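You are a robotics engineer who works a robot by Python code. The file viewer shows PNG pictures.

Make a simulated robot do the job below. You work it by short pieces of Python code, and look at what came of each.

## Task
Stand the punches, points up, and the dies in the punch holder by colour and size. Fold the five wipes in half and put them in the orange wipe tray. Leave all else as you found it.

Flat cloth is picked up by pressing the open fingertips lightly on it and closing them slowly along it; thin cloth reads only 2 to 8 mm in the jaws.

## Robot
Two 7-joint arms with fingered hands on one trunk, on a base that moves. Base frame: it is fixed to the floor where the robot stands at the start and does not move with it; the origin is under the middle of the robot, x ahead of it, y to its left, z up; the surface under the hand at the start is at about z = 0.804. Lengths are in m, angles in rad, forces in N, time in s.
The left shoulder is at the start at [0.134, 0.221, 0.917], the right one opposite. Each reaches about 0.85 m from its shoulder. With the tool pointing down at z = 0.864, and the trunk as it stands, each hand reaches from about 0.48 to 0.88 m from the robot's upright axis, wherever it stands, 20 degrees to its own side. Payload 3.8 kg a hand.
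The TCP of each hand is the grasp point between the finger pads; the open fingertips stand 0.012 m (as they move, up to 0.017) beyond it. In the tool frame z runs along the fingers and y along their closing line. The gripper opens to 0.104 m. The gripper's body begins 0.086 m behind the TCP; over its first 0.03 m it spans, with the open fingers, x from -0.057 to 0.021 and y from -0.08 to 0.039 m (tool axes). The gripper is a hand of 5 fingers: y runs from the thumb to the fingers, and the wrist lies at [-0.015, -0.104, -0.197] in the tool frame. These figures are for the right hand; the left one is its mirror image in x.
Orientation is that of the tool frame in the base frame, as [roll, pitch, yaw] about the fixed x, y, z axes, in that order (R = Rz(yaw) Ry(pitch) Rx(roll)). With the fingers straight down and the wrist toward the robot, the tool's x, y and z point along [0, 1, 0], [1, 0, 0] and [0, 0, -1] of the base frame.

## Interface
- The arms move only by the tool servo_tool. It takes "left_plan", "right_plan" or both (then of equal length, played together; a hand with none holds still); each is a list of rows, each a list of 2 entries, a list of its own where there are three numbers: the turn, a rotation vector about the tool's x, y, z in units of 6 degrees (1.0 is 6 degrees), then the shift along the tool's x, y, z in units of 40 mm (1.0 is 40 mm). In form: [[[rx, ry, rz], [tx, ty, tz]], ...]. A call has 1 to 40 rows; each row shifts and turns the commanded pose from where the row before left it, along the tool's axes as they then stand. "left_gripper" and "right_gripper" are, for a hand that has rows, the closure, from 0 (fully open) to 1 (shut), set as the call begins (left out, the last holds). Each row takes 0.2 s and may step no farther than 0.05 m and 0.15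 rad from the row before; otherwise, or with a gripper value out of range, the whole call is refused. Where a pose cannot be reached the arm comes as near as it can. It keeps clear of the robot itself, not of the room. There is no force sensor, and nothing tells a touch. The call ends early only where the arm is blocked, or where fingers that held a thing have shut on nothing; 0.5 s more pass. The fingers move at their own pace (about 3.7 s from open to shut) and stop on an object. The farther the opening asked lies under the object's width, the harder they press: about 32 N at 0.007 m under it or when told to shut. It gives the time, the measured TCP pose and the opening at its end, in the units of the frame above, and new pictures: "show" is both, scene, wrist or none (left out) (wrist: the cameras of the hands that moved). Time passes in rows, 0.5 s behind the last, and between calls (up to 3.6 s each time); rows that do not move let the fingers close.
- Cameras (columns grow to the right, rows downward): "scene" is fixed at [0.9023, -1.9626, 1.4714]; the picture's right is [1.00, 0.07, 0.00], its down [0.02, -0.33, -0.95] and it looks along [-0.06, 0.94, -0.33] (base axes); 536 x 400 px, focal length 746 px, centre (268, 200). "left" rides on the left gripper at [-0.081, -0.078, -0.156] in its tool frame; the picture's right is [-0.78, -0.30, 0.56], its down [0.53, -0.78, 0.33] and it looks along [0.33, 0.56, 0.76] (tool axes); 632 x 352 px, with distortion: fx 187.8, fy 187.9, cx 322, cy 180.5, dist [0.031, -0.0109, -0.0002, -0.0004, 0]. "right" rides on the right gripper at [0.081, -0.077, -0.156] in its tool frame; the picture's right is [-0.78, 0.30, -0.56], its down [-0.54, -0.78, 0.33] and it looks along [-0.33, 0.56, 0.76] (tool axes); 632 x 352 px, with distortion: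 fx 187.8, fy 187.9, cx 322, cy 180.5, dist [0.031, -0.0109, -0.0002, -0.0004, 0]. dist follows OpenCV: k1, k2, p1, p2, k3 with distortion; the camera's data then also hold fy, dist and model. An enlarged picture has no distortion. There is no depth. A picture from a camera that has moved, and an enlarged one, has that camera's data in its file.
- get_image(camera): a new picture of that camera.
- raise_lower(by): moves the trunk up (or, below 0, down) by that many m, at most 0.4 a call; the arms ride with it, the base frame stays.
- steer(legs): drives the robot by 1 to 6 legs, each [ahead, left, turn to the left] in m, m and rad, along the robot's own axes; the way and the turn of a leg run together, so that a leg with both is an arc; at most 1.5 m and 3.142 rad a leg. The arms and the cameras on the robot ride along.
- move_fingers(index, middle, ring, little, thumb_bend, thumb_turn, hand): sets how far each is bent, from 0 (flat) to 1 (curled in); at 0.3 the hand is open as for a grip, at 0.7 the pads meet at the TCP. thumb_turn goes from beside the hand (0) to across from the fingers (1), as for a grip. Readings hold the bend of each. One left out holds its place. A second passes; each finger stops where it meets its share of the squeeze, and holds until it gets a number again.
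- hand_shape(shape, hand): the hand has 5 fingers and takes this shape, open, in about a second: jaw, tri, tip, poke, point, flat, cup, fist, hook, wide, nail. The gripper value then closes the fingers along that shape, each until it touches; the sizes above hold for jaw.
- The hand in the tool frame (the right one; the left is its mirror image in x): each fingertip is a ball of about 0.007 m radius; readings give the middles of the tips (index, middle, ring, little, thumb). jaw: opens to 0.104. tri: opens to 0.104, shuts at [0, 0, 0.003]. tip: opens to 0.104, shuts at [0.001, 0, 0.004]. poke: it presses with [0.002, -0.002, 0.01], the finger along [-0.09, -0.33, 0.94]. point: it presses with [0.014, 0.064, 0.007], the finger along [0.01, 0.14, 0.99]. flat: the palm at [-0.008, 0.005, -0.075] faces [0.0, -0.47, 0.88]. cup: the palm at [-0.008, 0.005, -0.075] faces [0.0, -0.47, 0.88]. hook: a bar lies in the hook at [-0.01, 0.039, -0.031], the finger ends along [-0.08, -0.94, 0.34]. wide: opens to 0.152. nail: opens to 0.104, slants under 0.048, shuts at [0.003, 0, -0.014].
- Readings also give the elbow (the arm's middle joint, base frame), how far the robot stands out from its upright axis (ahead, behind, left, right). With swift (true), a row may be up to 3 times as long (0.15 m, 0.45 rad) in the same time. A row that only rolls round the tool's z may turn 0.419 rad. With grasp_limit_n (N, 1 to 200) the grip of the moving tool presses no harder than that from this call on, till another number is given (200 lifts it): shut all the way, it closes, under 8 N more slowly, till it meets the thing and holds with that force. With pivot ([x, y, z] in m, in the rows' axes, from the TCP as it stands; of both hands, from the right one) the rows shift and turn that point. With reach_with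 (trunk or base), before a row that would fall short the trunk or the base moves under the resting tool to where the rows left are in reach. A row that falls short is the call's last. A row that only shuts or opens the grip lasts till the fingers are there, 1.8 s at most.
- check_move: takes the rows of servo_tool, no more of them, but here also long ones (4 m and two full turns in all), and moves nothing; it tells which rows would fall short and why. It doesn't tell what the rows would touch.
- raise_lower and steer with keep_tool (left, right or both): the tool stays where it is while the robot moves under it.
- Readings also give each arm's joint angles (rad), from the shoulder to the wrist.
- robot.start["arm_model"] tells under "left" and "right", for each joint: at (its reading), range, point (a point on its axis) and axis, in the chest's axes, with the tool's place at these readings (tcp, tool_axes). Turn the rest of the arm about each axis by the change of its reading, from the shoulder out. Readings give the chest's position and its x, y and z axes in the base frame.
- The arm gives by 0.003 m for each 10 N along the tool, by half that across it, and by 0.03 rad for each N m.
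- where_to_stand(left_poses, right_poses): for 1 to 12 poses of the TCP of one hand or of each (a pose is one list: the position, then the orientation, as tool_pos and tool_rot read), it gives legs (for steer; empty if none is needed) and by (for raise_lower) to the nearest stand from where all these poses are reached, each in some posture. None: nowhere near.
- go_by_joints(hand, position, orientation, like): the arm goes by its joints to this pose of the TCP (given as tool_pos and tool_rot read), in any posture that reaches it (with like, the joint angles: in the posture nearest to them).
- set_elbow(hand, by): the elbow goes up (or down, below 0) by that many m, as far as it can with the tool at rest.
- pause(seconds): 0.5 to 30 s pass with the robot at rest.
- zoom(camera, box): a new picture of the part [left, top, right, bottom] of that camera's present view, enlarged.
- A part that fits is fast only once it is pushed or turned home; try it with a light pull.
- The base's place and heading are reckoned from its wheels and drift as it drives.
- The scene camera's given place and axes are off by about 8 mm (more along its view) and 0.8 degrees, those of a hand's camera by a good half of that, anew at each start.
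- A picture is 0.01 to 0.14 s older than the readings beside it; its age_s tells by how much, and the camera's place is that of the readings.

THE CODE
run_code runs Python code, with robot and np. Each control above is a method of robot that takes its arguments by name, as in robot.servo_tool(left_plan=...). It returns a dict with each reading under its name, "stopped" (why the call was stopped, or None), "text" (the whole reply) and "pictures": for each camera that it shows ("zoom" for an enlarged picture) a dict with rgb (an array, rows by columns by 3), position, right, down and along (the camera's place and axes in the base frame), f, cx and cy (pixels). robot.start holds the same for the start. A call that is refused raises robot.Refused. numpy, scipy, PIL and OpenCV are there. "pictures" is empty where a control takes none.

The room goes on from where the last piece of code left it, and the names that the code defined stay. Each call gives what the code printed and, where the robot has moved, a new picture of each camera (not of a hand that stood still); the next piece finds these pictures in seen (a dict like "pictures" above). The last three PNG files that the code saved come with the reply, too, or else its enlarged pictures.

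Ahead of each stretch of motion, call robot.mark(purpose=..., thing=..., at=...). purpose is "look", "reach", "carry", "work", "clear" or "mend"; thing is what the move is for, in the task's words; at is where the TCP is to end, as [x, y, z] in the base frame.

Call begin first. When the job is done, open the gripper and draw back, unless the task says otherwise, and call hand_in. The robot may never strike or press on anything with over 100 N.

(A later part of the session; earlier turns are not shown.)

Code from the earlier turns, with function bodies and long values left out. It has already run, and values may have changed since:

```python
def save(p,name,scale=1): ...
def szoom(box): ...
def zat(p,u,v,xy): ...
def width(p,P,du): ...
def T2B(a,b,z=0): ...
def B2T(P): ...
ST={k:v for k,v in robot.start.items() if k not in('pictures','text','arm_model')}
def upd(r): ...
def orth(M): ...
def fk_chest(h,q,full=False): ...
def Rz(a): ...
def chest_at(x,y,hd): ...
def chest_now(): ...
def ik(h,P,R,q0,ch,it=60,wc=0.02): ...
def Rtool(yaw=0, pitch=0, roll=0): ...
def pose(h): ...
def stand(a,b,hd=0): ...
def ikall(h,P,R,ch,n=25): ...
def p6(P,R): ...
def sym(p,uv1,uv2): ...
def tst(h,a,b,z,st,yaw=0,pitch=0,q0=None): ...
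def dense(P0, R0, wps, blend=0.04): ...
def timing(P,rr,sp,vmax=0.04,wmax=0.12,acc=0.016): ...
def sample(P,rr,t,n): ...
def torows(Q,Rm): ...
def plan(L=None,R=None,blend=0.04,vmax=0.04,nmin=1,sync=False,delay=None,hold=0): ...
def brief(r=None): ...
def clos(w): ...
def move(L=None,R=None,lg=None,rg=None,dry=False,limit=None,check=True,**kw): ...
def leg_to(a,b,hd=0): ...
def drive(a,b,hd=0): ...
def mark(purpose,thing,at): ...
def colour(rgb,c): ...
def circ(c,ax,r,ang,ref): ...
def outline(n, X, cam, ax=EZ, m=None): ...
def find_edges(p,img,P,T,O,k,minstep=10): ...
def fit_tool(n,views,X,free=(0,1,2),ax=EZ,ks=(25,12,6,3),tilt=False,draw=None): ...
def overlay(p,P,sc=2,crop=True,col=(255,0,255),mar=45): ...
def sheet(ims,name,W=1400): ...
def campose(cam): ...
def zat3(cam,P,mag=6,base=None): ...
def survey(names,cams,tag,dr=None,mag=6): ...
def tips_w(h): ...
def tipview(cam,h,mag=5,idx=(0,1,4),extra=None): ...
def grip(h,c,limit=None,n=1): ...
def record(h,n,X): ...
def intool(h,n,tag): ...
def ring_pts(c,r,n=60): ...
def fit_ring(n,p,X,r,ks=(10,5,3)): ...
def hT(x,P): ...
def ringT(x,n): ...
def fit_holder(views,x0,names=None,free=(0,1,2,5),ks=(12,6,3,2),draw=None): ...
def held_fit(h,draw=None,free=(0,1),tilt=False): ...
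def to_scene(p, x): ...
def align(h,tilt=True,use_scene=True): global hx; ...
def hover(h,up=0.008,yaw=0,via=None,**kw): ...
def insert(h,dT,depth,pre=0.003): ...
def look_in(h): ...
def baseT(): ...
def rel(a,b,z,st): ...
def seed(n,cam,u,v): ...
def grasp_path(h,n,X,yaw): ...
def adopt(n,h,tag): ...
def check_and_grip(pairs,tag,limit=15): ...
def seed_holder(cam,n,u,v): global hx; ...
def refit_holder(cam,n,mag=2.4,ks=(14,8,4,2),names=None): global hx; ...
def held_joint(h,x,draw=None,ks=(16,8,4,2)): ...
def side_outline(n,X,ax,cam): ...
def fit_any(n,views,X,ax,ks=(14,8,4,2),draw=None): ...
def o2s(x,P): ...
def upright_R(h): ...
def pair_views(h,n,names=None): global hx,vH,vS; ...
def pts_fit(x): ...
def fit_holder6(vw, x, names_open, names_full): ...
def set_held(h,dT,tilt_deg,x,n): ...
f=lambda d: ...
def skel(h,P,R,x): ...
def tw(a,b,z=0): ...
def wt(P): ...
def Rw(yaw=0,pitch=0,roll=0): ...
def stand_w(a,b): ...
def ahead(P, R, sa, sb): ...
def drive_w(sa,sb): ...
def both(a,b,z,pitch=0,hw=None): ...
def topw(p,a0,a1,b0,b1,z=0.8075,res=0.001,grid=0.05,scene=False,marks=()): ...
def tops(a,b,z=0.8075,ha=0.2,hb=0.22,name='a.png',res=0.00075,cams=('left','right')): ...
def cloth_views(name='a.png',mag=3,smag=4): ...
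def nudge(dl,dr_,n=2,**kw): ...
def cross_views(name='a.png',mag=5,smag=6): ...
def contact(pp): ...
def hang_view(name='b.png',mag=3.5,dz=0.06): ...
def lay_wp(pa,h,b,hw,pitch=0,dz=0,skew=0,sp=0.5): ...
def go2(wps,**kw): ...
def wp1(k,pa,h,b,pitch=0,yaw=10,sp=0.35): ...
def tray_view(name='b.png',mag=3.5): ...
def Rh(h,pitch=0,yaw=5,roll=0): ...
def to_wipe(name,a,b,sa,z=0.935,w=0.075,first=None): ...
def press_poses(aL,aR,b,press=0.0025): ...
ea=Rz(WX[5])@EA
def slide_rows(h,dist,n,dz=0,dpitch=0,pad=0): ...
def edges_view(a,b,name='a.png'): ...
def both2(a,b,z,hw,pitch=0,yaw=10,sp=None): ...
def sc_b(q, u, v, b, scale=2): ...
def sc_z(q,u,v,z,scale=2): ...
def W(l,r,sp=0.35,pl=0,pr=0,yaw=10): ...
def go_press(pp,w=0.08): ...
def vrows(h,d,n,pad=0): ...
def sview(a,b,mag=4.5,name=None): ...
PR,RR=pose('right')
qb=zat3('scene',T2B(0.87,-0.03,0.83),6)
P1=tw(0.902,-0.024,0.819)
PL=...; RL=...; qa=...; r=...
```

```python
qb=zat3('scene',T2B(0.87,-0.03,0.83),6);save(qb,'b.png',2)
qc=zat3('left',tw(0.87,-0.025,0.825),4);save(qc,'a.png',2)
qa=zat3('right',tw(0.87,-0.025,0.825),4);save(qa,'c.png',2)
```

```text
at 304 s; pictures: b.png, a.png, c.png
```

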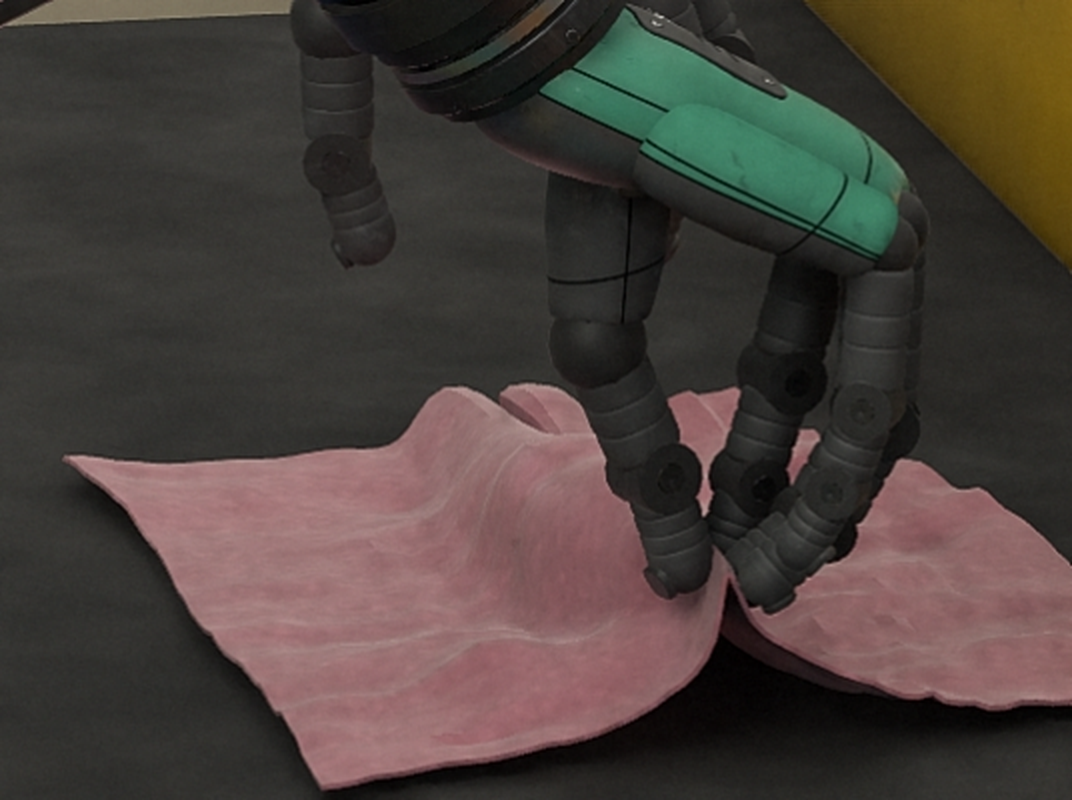

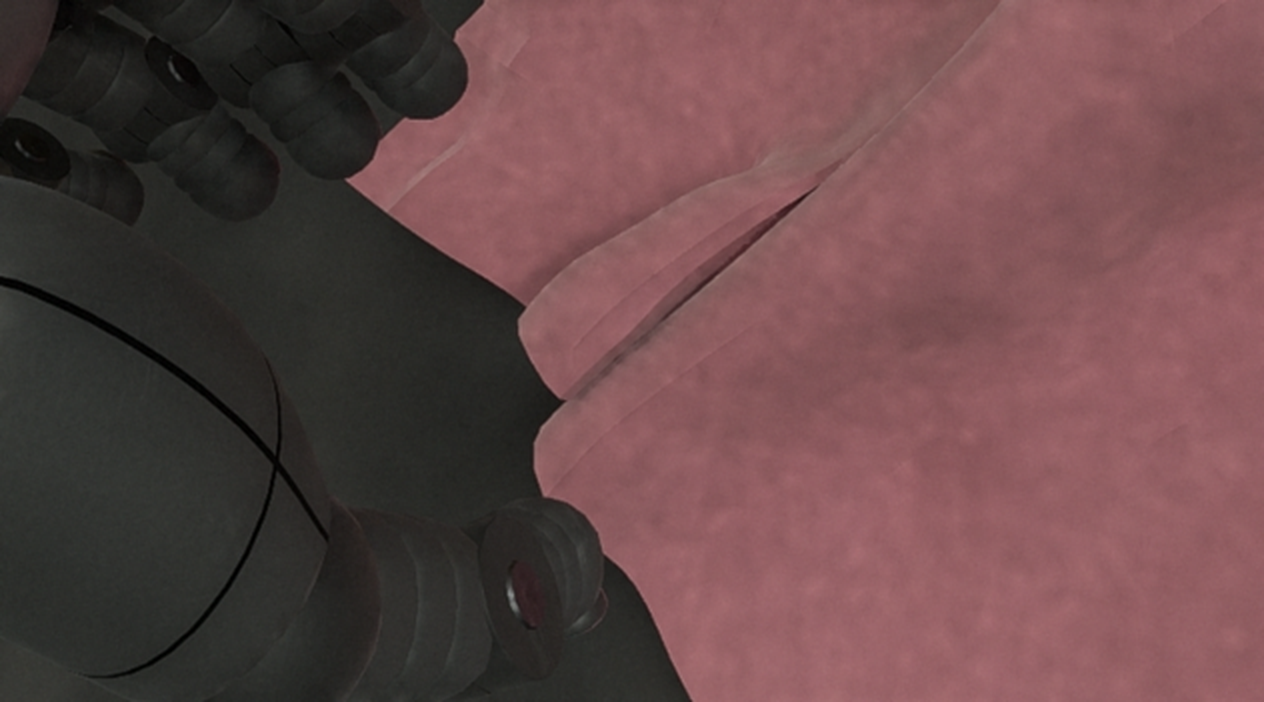

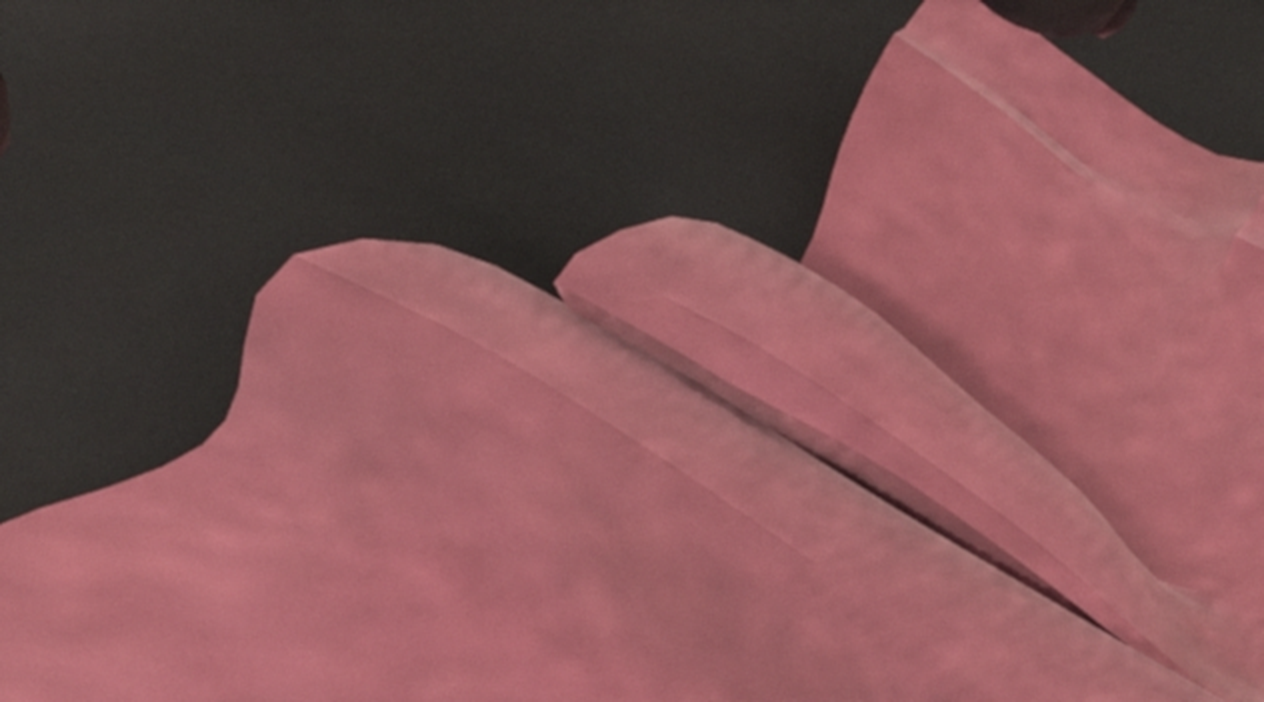

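```python
brief()
def hc_b(q,u,v,b,scale=2):
    d=np.array(q['along'])+np.array(q['right'])*(u/scale-q['cx'])/q['f']+np.array(q['down'])*(v/scale-q['cy'])/q['f']
    C=np.array(q['position']);A=wt(C);Bq=wt(C+d);t=(b-A[1])/(Bq[1]-A[1]);return (A+t*(Bq-A)).round(3)
print('scene')
for n,u,v in[('corner',64,457),('base',396,441),('main top',455,387),('sec near',500,392),('sec top',530,383),('thumb',365,237)]: print(n,sc_b(qb,u,v,-0.005 if n!='thumb' else -0.022))
print('right cam')
for n,u,v in[('base',215,432),('main near',297,255),('main top',365,239),('main far',440,245),('valley',555,285),('sec top',672,216),('far',897,35)]: print(n,hc_b(qa,u,v,-0.005),hc_b(qa,u,v,-0.012))
print('left cam')
for n,u,v in[('main',536,450),('valley',567,400),('sec',520,320),('far corner',345,180)]: print(n,hc_b(qc,u,v,-0.005),hc_b(qc,u,v,-0.012))
```

```text
t=303.9
 left T[ 0.8867 -0.0744  0.8728] rot[-0.1 -1.2 -9.1] w=0.0551 q=[ 2.26  0.25 -1.48  0.88  1.3  -1.25  0.56]
 right T[ 0.8836 -0.2745  0.8532] rot[ 0.1 -1.   1.8] w=0.0000 q=[ 2.21  0.37 -1.45  0.93 -1.85  1.22 -2.65]
 base T[ 0.0901 -0.096 ] hd -3.41
scene
corner [ 0.755 -0.005  0.814]
base [ 0.839 -0.005  0.813]
main top [ 0.854 -0.005  0.827]
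sec near [ 0.866 -0.005  0.825]
sec top [ 0.873 -0.005  0.827]
thumb [ 0.827 -0.022  0.872]
right cam
base [ 0.846 -0.005  0.81 ] [ 0.844 -0.012  0.819]
main near [ 0.859 -0.005  0.825] [ 0.856 -0.012  0.834]
main top [ 0.864 -0.005  0.825] [ 0.861 -0.012  0.833]
main far [ 0.869 -0.005  0.822] [ 0.865 -0.012  0.83 ]
valley [ 0.876 -0.005  0.813] [ 0.872 -0.012  0.822]
sec top [ 0.889 -0.005  0.816] [ 0.884 -0.012  0.825]
far [ 0.916 -0.005  0.829] [ 0.91  -0.012  0.837]
left cam
main [ 0.865 -0.005  0.828] [ 0.859 -0.012  0.842]
valley [ 0.877 -0.005  0.809] [ 0.87  -0.012  0.825]
sec [ 0.893 -0.005  0.812] [ 0.884 -0.012  0.828]
far corner [ 0.91  -0.005  0.851] [ 0.901 -0.012  0.864]
at 304 s; pictures: none, as the robot has not moved
```

```python
mark('mend','pink wipe',tw(0.864,-0.036,0.814))
Rl=Rh('left',0.9,11)
r=move(L=[(tw(0.856,-0.035,0.846),Rl,0.25),(tw(0.856,-0.035,0.832),Rl,0.15),(tw(0.864,-0.035,0.8145),Rl,0.12)],lg=clos(0.036),blend=0.004)
print(ST['left_fingertips'],wt(pose('left')[0]))
qc=zat3('left',tw(0.865,-0.035,0.82),3)
qa=zat3('right',tw(0.865,-0.035,0.82),3)
qb=zat3('scene',T2B(0.87,-0.03,0.83),6)
save(qa,'a.png',1.7);save(qc,'b.png',1.7);save(qb,'c.png',1.7)
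```

```text
10 rows t=306.3
 left T[ 0.8822 -0.0812  0.8155] rot[  0.2  -0.8 -13.8] w=0.0364 q=[ 2.15  0.3  -1.48  0.99  1.26 -1.17  0.55]
 right T[ 0.8833 -0.2745  0.8534] rot[ 0.1 -1.   1.8] w=0.0000 q=[ 2.21  0.37 -1.45  0.93 -1.85  1.22 -2.65]
 base T[ 0.0901 -0.096 ] hd -3.41
[[-0.0058, 0.025, 0.0043], [0.0116, 0.0246, 0.0026], [0.0267, 0.0262, 0.0001], [0.0429, 0.0275, -0.0117], [-0.0001, -0.0258, 0.0037]] [ 0.864  -0.0341  0.8155]
at 306 s; pictures: scene, left, a.png, b.png, c.png
```

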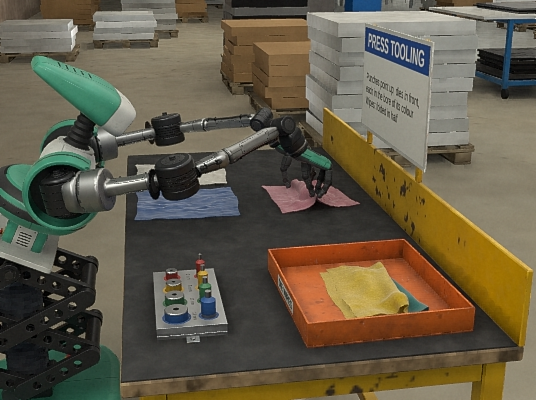

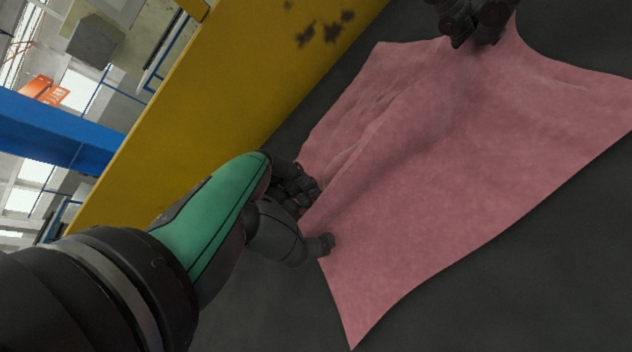

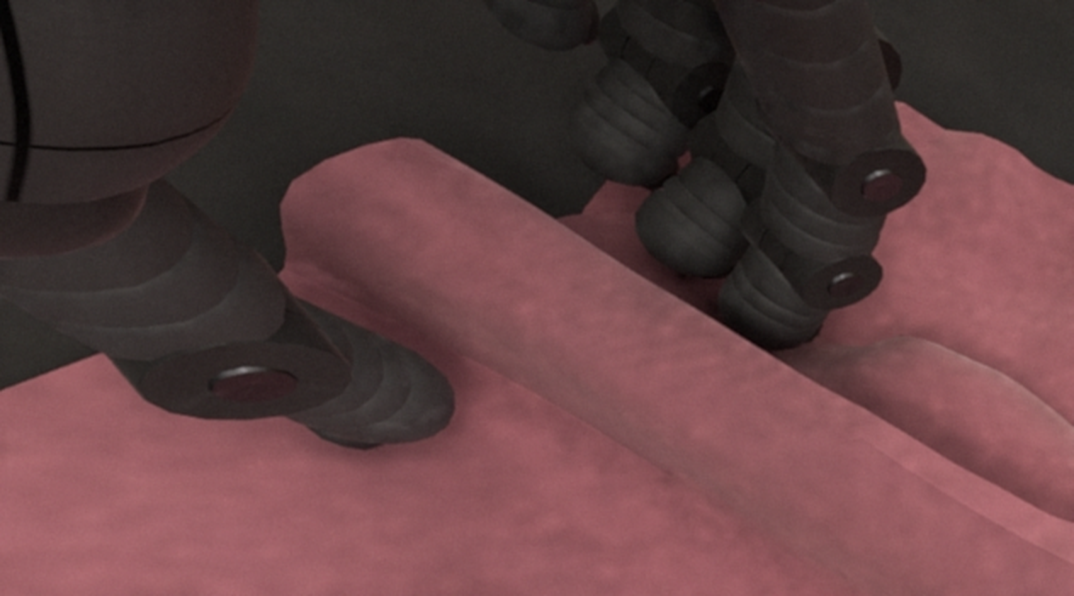

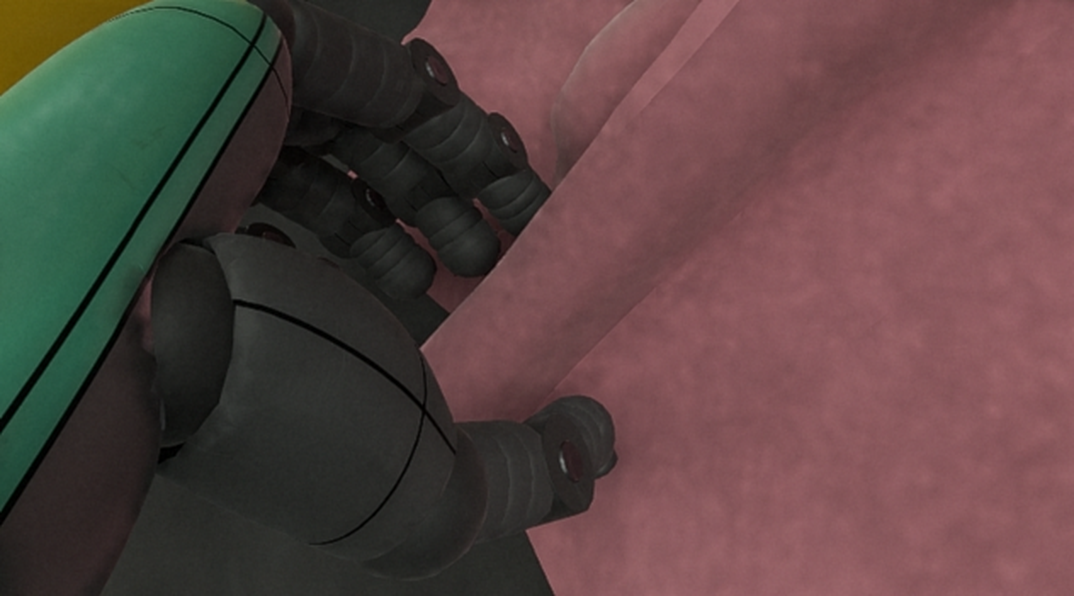

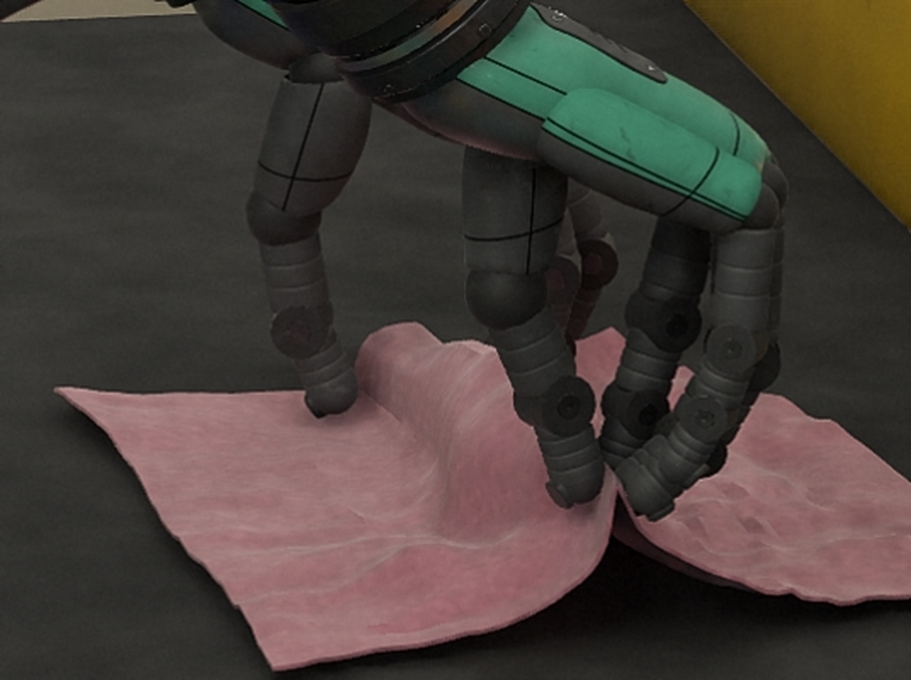

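```python
grip('left',1.0)
cross_views('a.png',3,4)
PL,RL=pose('left')
if ST['left_fingertips'][4][1]<-0.004:
    mark('carry','pink wipe',tw(0.85,-0.888,0.84))
    PR,RR=pose('right')
    go2([{'left':(tw(0.862,-0.035,0.885),Rh('left',0,10),0.35),'right':(tw(0.866,-0.226,0.89),Rh('right',0,8),0.25)}])
    print(ST['left_fingertips'],ST['right_fingertips'])
    cross_views('b.png',2,4)
```

```text
t=308.8
 left T[ 0.8814 -0.0815  0.8154] rot[  0.2  -0.6 -13.9] w=0.0000 q=[ 2.15  0.3  -1.48  0.99  1.26 -1.18  0.55]
 right T[ 0.8831 -0.2741  0.8538] rot[ 0.1 -1.   1.8] w=0.0000 q=[ 2.21  0.37 -1.45  0.93 -1.85  1.22 -2.65]
 base T[ 0.0901 -0.096 ] hd -3.41
[[-0.0066, 0.0044, 0.0042], [0.0096, 0.0106, 0.0016], [0.0265, 0.0036, 0.0002], [0.0424, 0.0037, -0.0134], [0.0002, -0.0081, 0.0038]] [0.69, 0.7, 0.71, 0.71, 0.71, 1.0]
6 rows t=310.5
 left T[ 0.881  -0.0812  0.8834] rot[ -0.1  -0.2 -13.3] w=0.0000 q=[ 2.26  0.23 -1.44  0.84  1.34 -1.27  0.47]
 right T[ 0.8746 -0.2726  0.8897] rot[-0.4  0.3  5.1] w=0.0000 q=[ 2.26  0.35 -1.42  0.87 -1.79  1.29 -2.76]
 base T[ 0.0901 -0.096 ] hd -3.41
[[-0.0066, 0.0044, 0.0042], [0.0104, 0.0097, 0.0012], [0.0265, 0.0022, -0.0001], [0.0415, 0.0023, -0.0131], [0.0002, -0.0081, 0.0038]] [[0.005, 0.0011, 0.0045], [-0.0102, 0.0021, 0.0039], [-0.0262, -0.0011, 0.0], [-0.0433, 0.0025, -0.0121], [-0.0001, -0.0115, 0.0026]]
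at 311 s; pictures: scene, right, left, a.png, b.png
```

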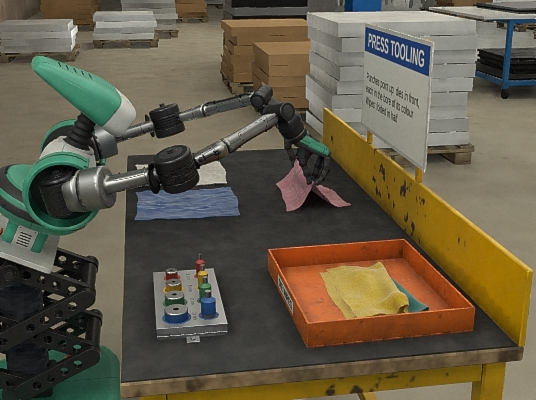

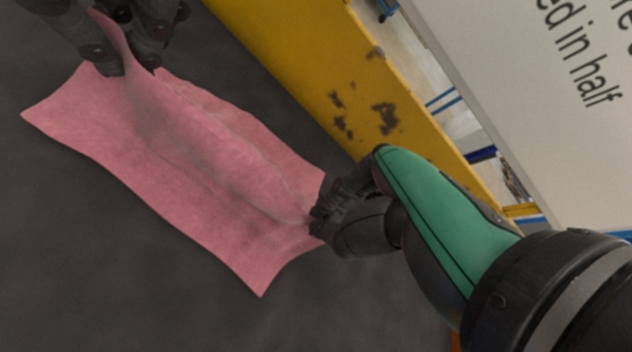

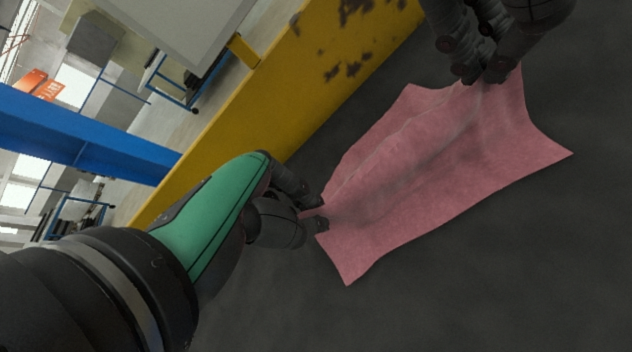

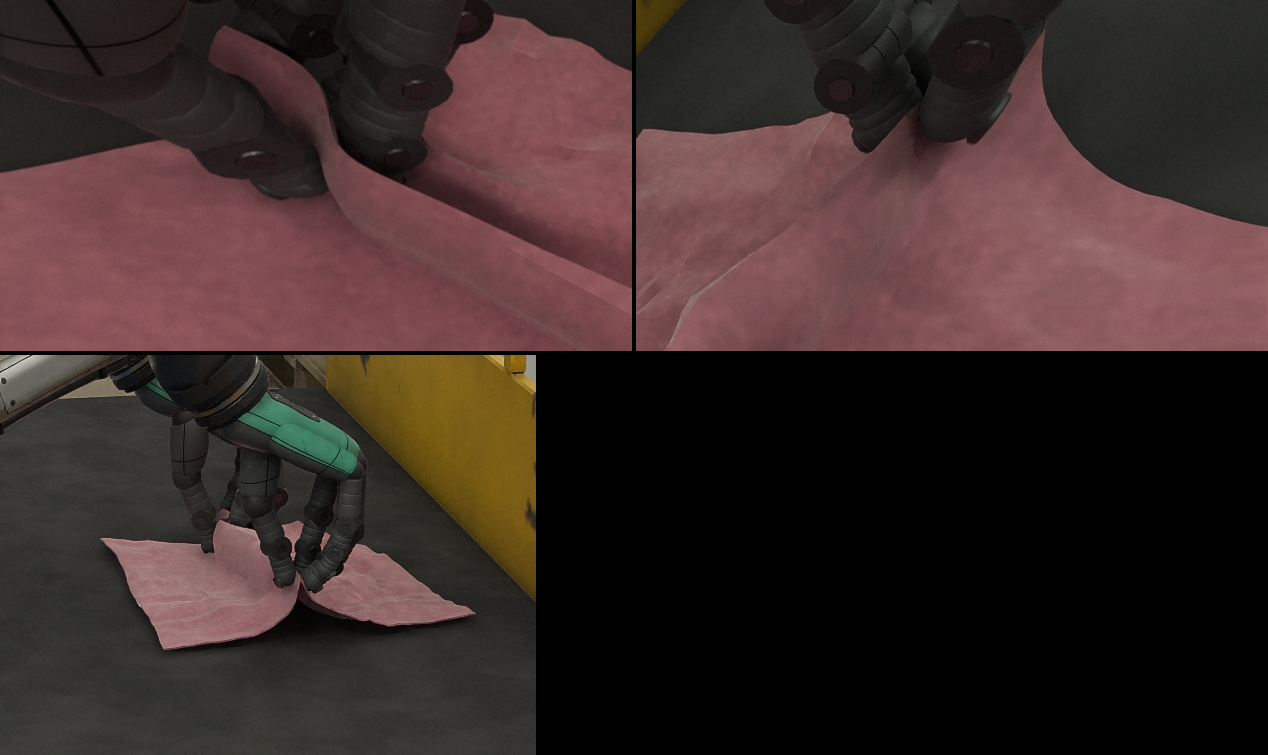

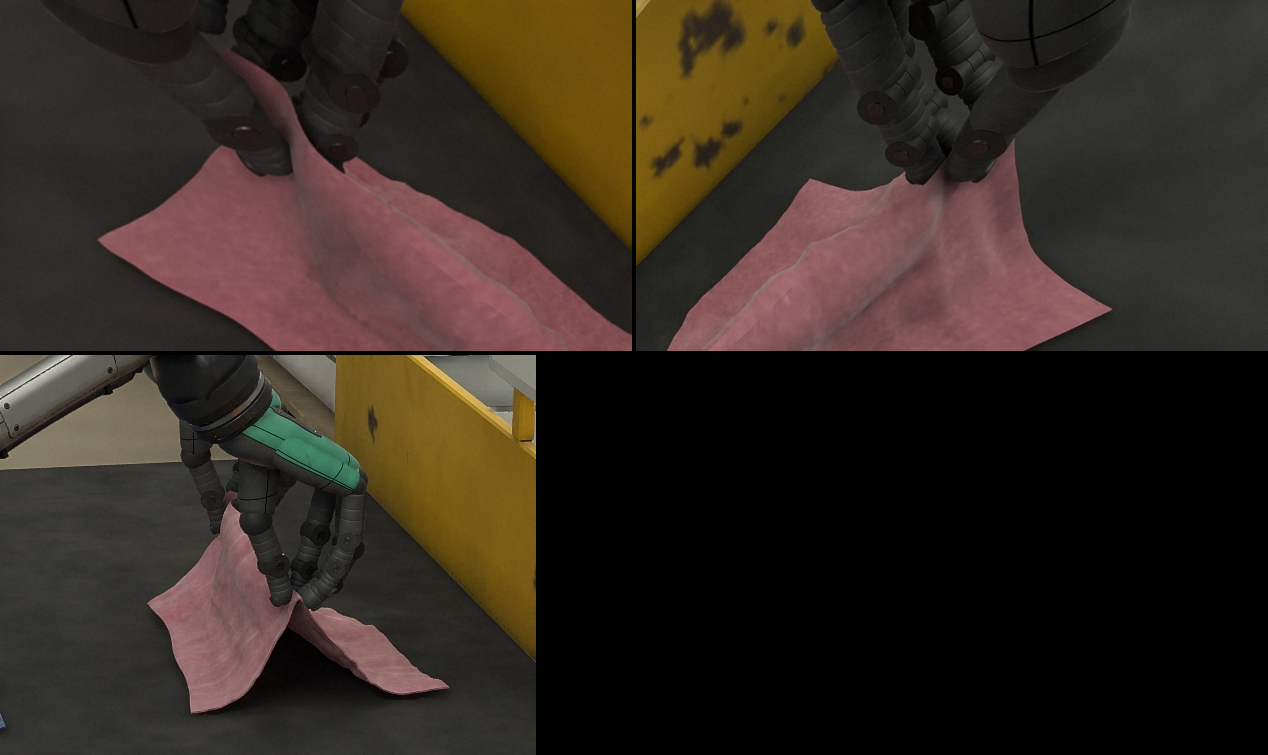

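```python
w1={'left':(tw(0.835,-0.034,0.955),Rh('left',0,10),0.5),'right':(tw(0.837,-0.226,0.975),Rh('right',0,9),0.5)}
w2={'left':(tw(0.765,-0.034,1.015),Rh('left',0,10),0.55),'right':(tw(0.765,-0.226,1.037),Rh('right',0,10),0.55)}
r=go2([w1,w2],blend=0.035)
print(ST['left_fingertips'],ST['right_fingertips'])
q=hang_view(dz=0.08,mag=3.5)
```

```text
11 rows t=313.4
 left T[ 0.7834 -0.0764  1.015 ] rot[  0.3   0.2 -13.1] w=0.0000 q=[ 2.48  0.34 -1.35  1.11  1.42 -1.57  0.6 ]
 right T[ 0.7732 -0.2683  1.0363] rot[ 0.1 -0.   6.6] w=0.0000 q=[ 2.5   0.47 -1.32  1.1  -1.7   1.59 -2.67]
 base T[ 0.0901 -0.096 ] hd -3.41
[[-0.0066, 0.0044, 0.0042], [0.0104, 0.0097, 0.0012], [0.0265, 0.0022, -0.0001], [0.0415, 0.0023, -0.0131], [0.0002, -0.0081, 0.0038]] [[0.005, 0.0011, 0.0045], [-0.0102, 0.0021, 0.0039], [-0.0262, -0.0011, 0.0], [-0.0433, 0.0025, -0.0121], [-0.0001, -0.0115, 0.0026]]
at 314 s; pictures: scene, right, left, b.png
```

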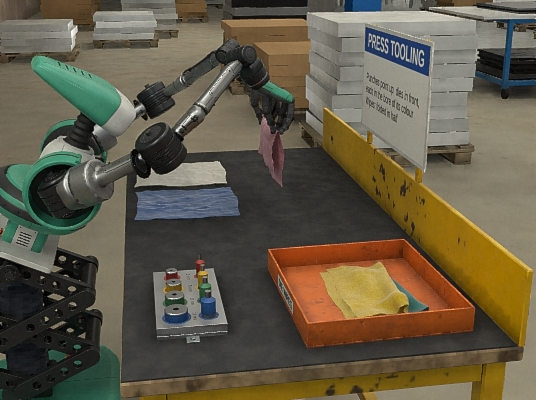

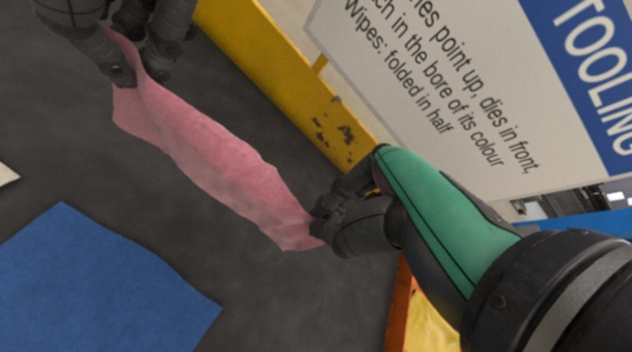

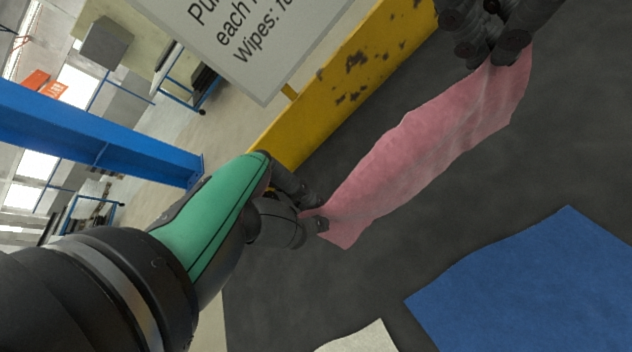

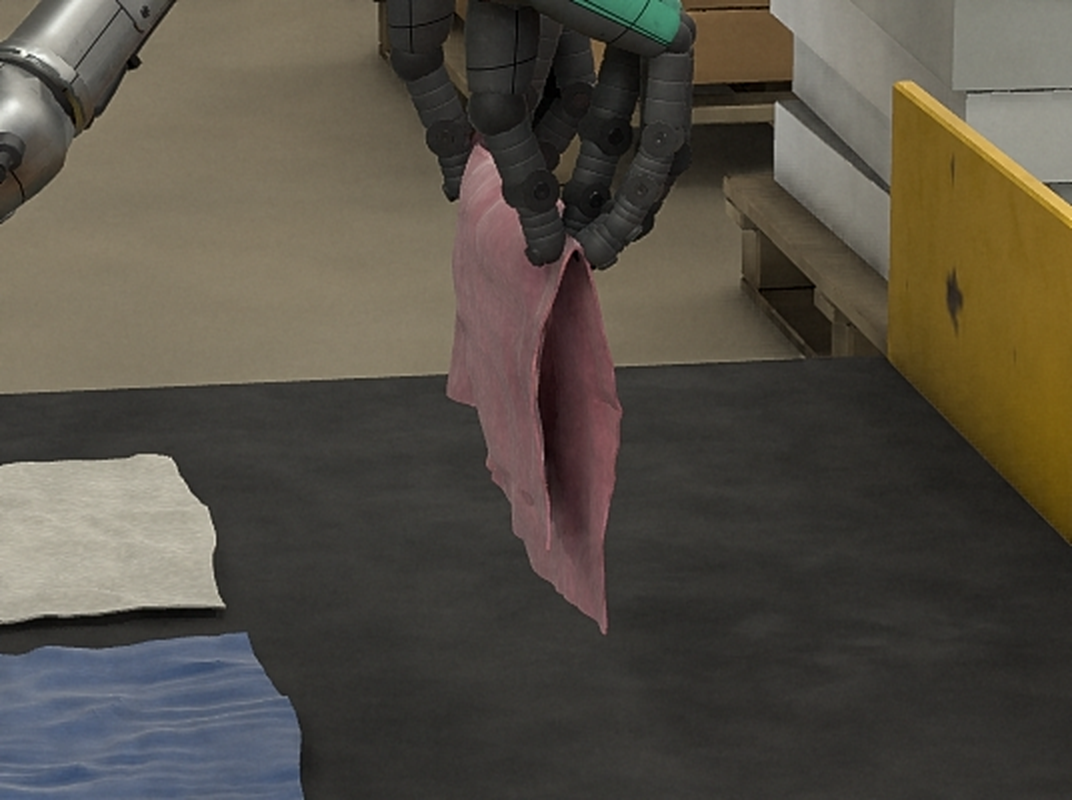

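```python
drive_w(0.08,-0.765)
print(wt(pose('left')[0]),wt(pose('right')[0]))
tops(0.83,-0.786,z=0.81,ha=0.2,hb=0.22)
q=hang_view(dz=0.1,mag=3)
```

```text
t=319.8
 left T[ 0.7564 -0.7641  1.015 ] rot[  0.3   0.2 -12.7] w=0.0000 q=[ 2.48  0.34 -1.35  1.11  1.42 -1.57  0.6 ]
 right T[ 0.7471 -0.9557  1.0365] rot[0.1 0.  7.1] w=0.0000 q=[ 2.5   0.47 -1.32  1.1  -1.7   1.6  -2.67]
 base T[ 0.0634 -0.7875] hd -3.01
[ 0.7751 -0.7228  1.015 ] [ 0.7761 -0.9147  1.0365]
at 320 s; pictures: scene, right, left, a.png, b.png
```

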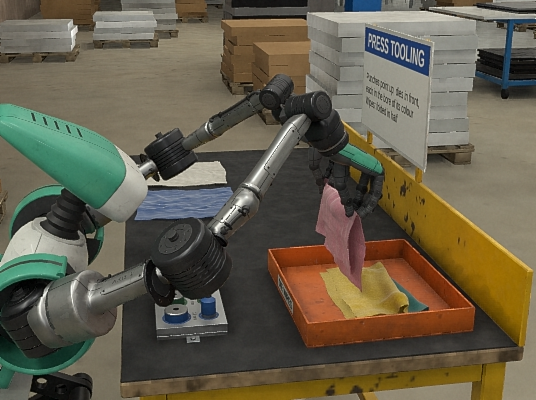

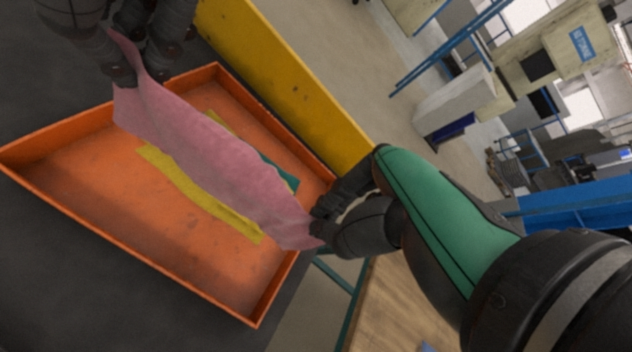

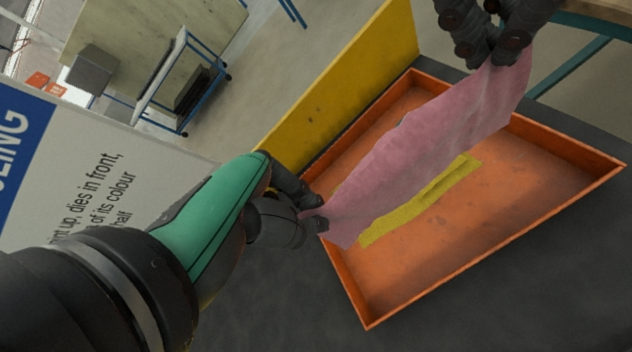

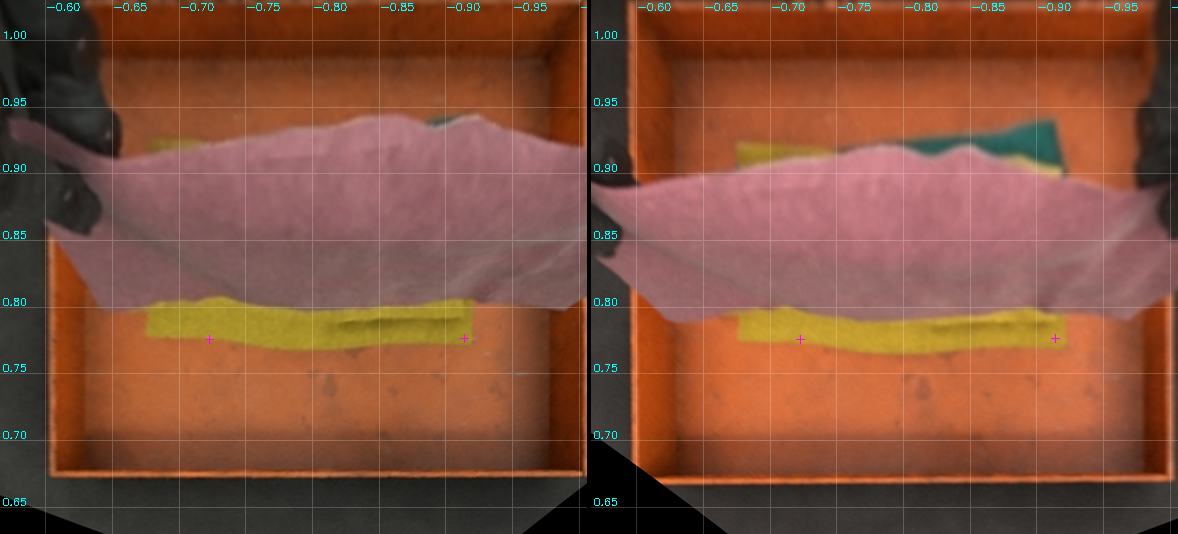

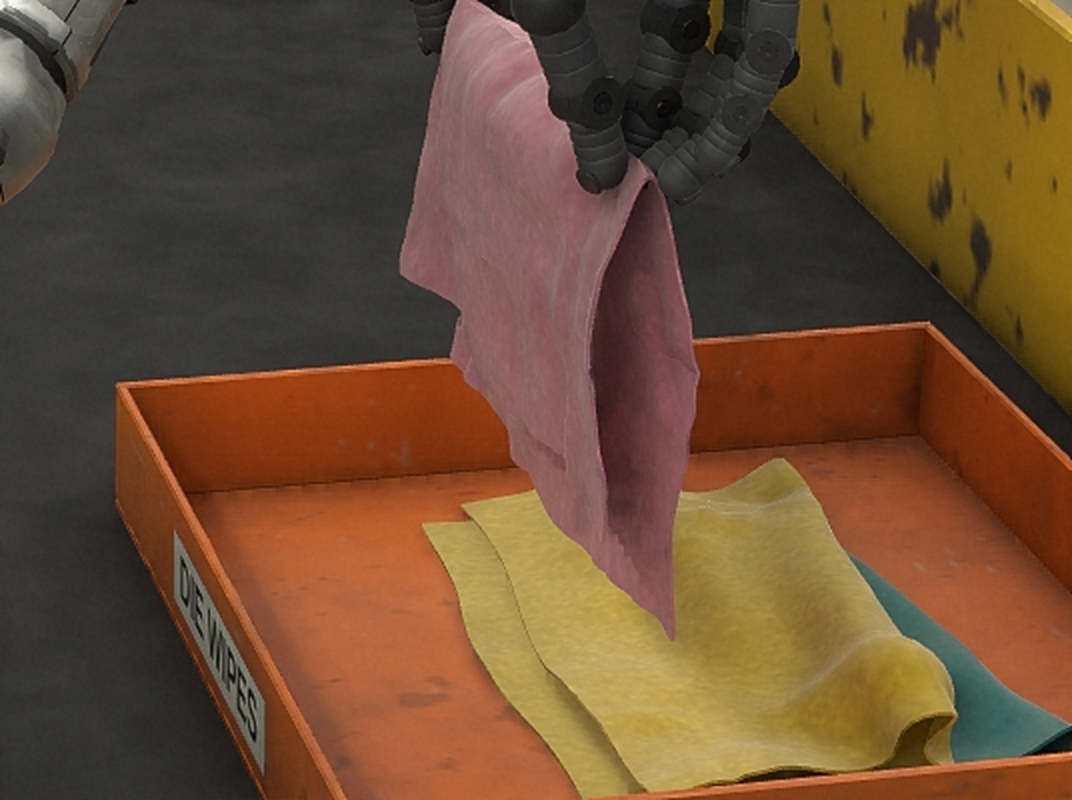

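```python
for n,u,v,b in[('R thumb tip',602,172,-0.915),('R far corner',674,640,-0.935),('R near corner',607,535,-0.935),('L far corner',451,357,-0.69),('L near corner',400,273,-0.69),('L thumb',432,38,-0.722)]:
    print(n,sc_b(q,u,v,b))
qa=zat3('right',tw(0.78,-0.70,0.93),3);qc=zat3('left',tw(0.78,-0.93,0.93),3)
sheet([qa['rgb'],qc['rgb']],'a.png')
```

```text
R thumb tip [ 0.767 -0.915  1.038]
R far corner [ 0.789 -0.935  0.893]
R near corner [ 0.766 -0.935  0.929]
L far corner [ 0.779 -0.69   0.89 ]
L near corner [ 0.76  -0.69   0.923]
L thumb [ 0.762 -0.722  1.02 ]
at 320 s; pictures: a.png
```

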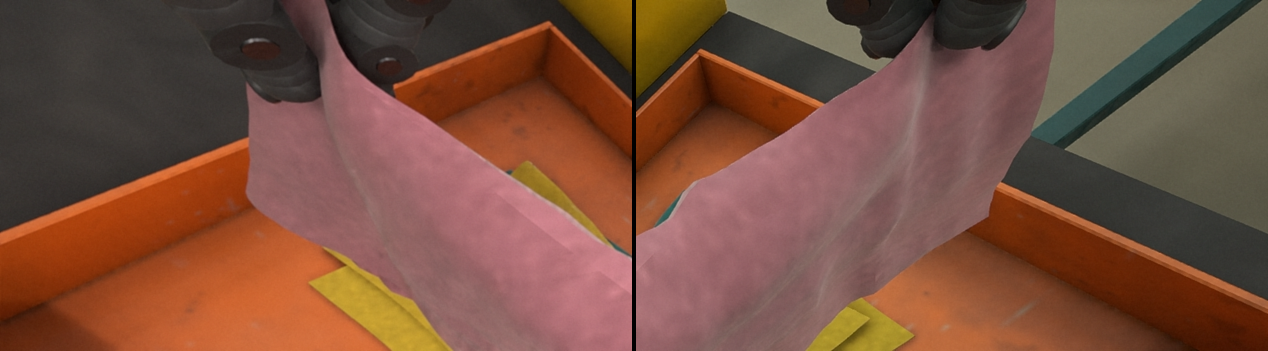

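```python
bL,bR=-0.693,-0.885
mark('carry','pink wipe',tw(0.83,bR,0.85))
r=go2([W((0.722,0.160),(0.713,0.178),0.6),W((0.722,0.124),(0.713,0.140),0.4),W((0.747,0.105),(0.740,0.120),0.3),W((0.750,0.094),(0.746,0.106),0.25)],blend=0.008)
tops(0.78,-0.786,z=0.81,ha=0.13,hb=0.19,res=0.0006)
q=tray_view()
```

```text
11 rows t=323.0
 left T[ 0.7407 -0.7329  0.9039] rot[  0.2   0.1 -13.3] w=0.0000 q=[ 2.3   0.62 -1.39  1.54  1.34 -1.44  0.76]
 right T[ 0.7263 -0.9249  0.9208] rot[-0.   0.1  7.1] w=0.0000 q=[ 2.32  0.63 -1.37  1.54 -1.78  1.47 -2.4 ]
 base T[ 0.0634 -0.7875] hd -3.01
at 323 s; pictures: scene, right, left, a.png, b.png
```

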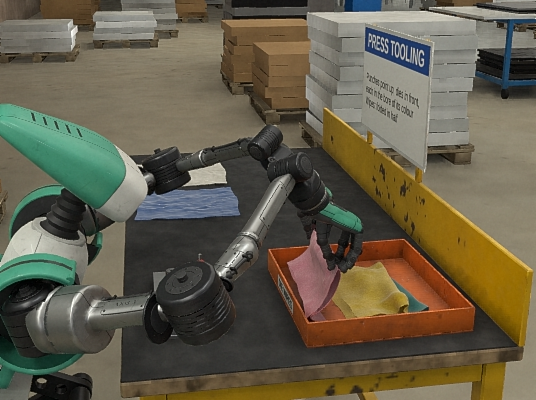

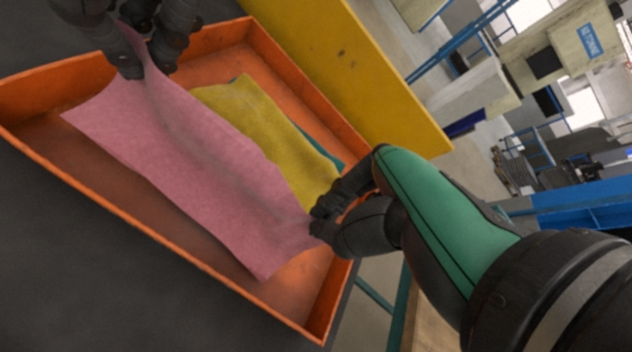

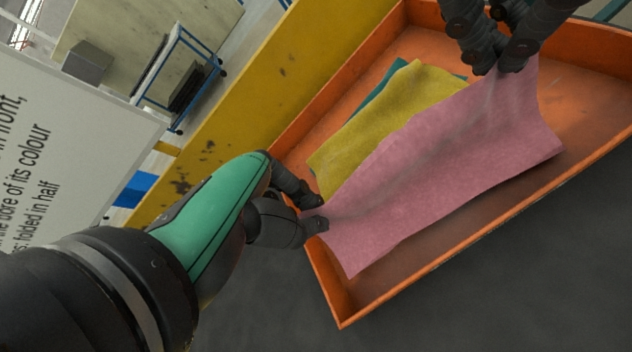

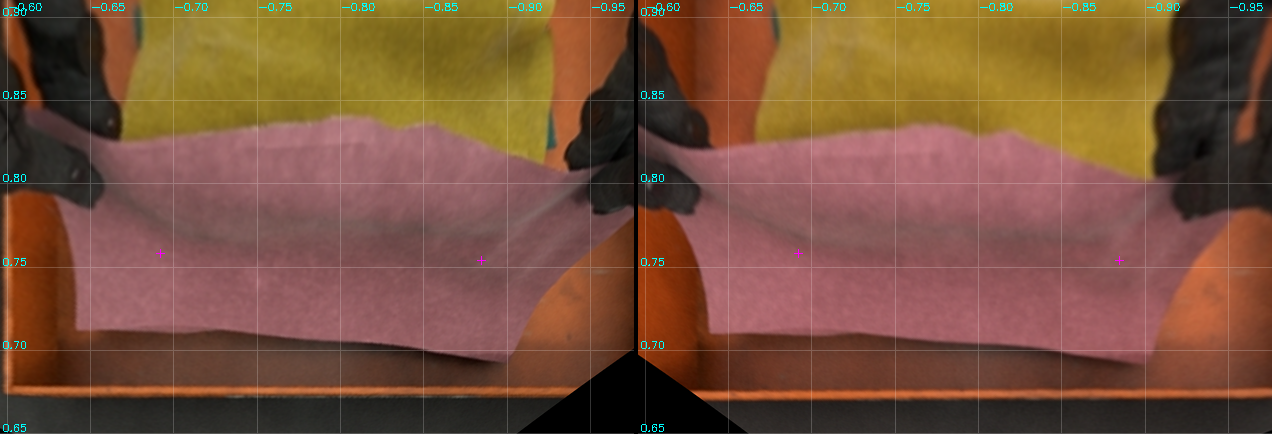

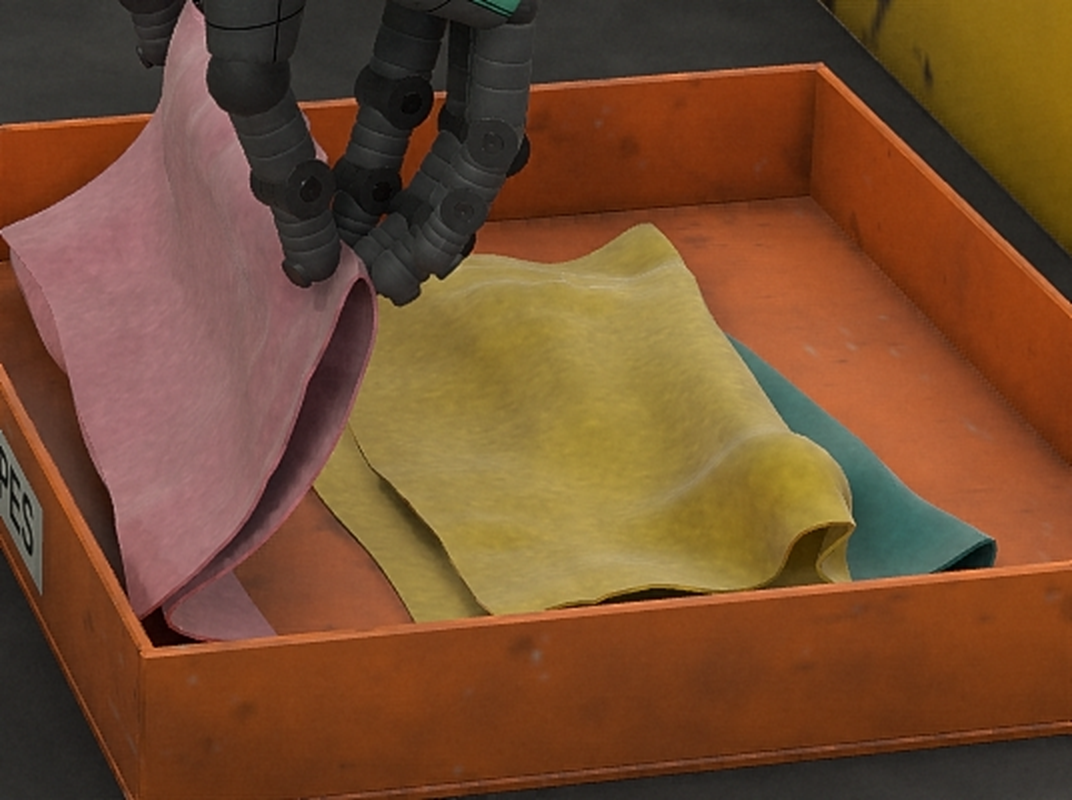

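```python
pts=np.array([sc_b(q,u,v,-0.905) for u,v in[(362,280),(375,310),(368,360),(345,425),(310,488),(240,565),(165,610),(172,630),(210,640),(275,637)]])
print(pts,np.linalg.norm(np.diff(pts,axis=0),axis=1).sum(),sc_b(q,312,265,-0.885))
pts=np.array([sc_b(q,u,v,-0.905) for u,v in[(362,280),(335,330),(300,410),(265,490),(215,555),(140,618)]])
print(pts,np.linalg.norm(np.diff(pts,axis=0),axis=1).sum())
print(sc_z(q,232,572,0.809),sc_z(q,272,635,0.809))
q=zat3('scene',T2B(0.74,-0.78,0.84),5);save(q,'b.png',2)
```

```text
[[ 0.753 -0.905  0.927]
 [ 0.757 -0.905  0.918]
 [ 0.755 -0.905  0.904]
 [ 0.749 -0.905  0.886]
 [ 0.74  -0.905  0.868]
 [ 0.722 -0.905  0.847]
 [ 0.702 -0.905  0.836]
 [ 0.704 -0.905  0.83 ]
 [ 0.714 -0.905  0.826]
 [ 0.732 -0.905  0.825]] 0.1486959702888666 [ 0.745 -0.885  0.923]
[[ 0.753 -0.905  0.927]
 [ 0.746 -0.905  0.913]
 [ 0.737 -0.905  0.891]
 [ 0.728 -0.905  0.868]
 [ 0.715 -0.905  0.851]
 [ 0.695 -0.905  0.834]] 0.11177012661681106
[ 0.737 -0.835  0.809] [ 0.739 -0.874  0.809]
at 323 s; pictures: b.png
```

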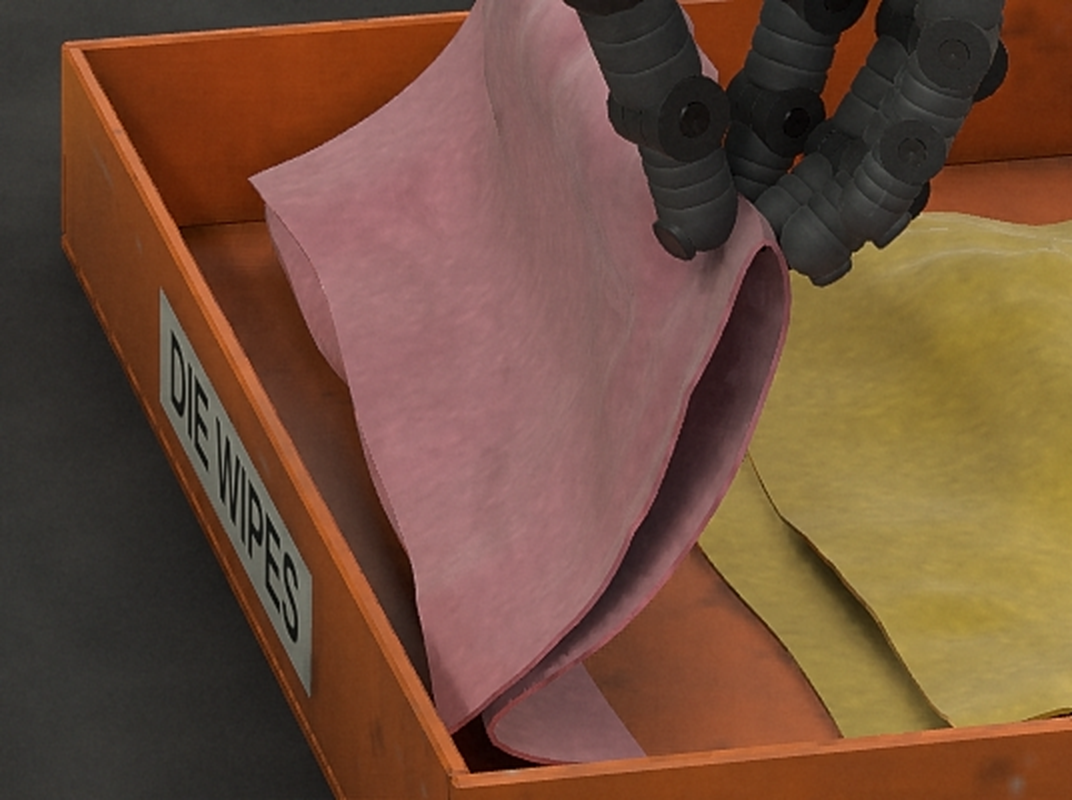

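```python
mark('mend','pink wipe',tw(0.785,bR,0.957))
r=go2([W((0.765,0.120),(0.763,0.134),0.3),W((0.785,0.126),(0.785,0.141),0.25)],blend=0.008)
q=zat3('scene',T2B(0.76,-0.78,0.85),4.5);save(q,'b.png',2)
tops(0.78,-0.786,z=0.81,ha=0.13,hb=0.19,res=0.0006)
```

```text
6 rows t=325.0
 left T[ 0.7757 -0.7356  0.9361] rot[ -0.3   0.1 -12.7] w=0.0000 q=[ 2.33  0.5  -1.37  1.3   1.35 -1.45  0.64]
 right T[ 0.7655 -0.9276  0.9551] rot[-0.1 -0.3  6.5] w=0.0000 q=[ 2.36  0.49 -1.36  1.27 -1.78  1.48 -2.53]
 base T[ 0.0634 -0.7875] hd -3.01
at 326 s; pictures: scene, right, left, b.png, a.png
```

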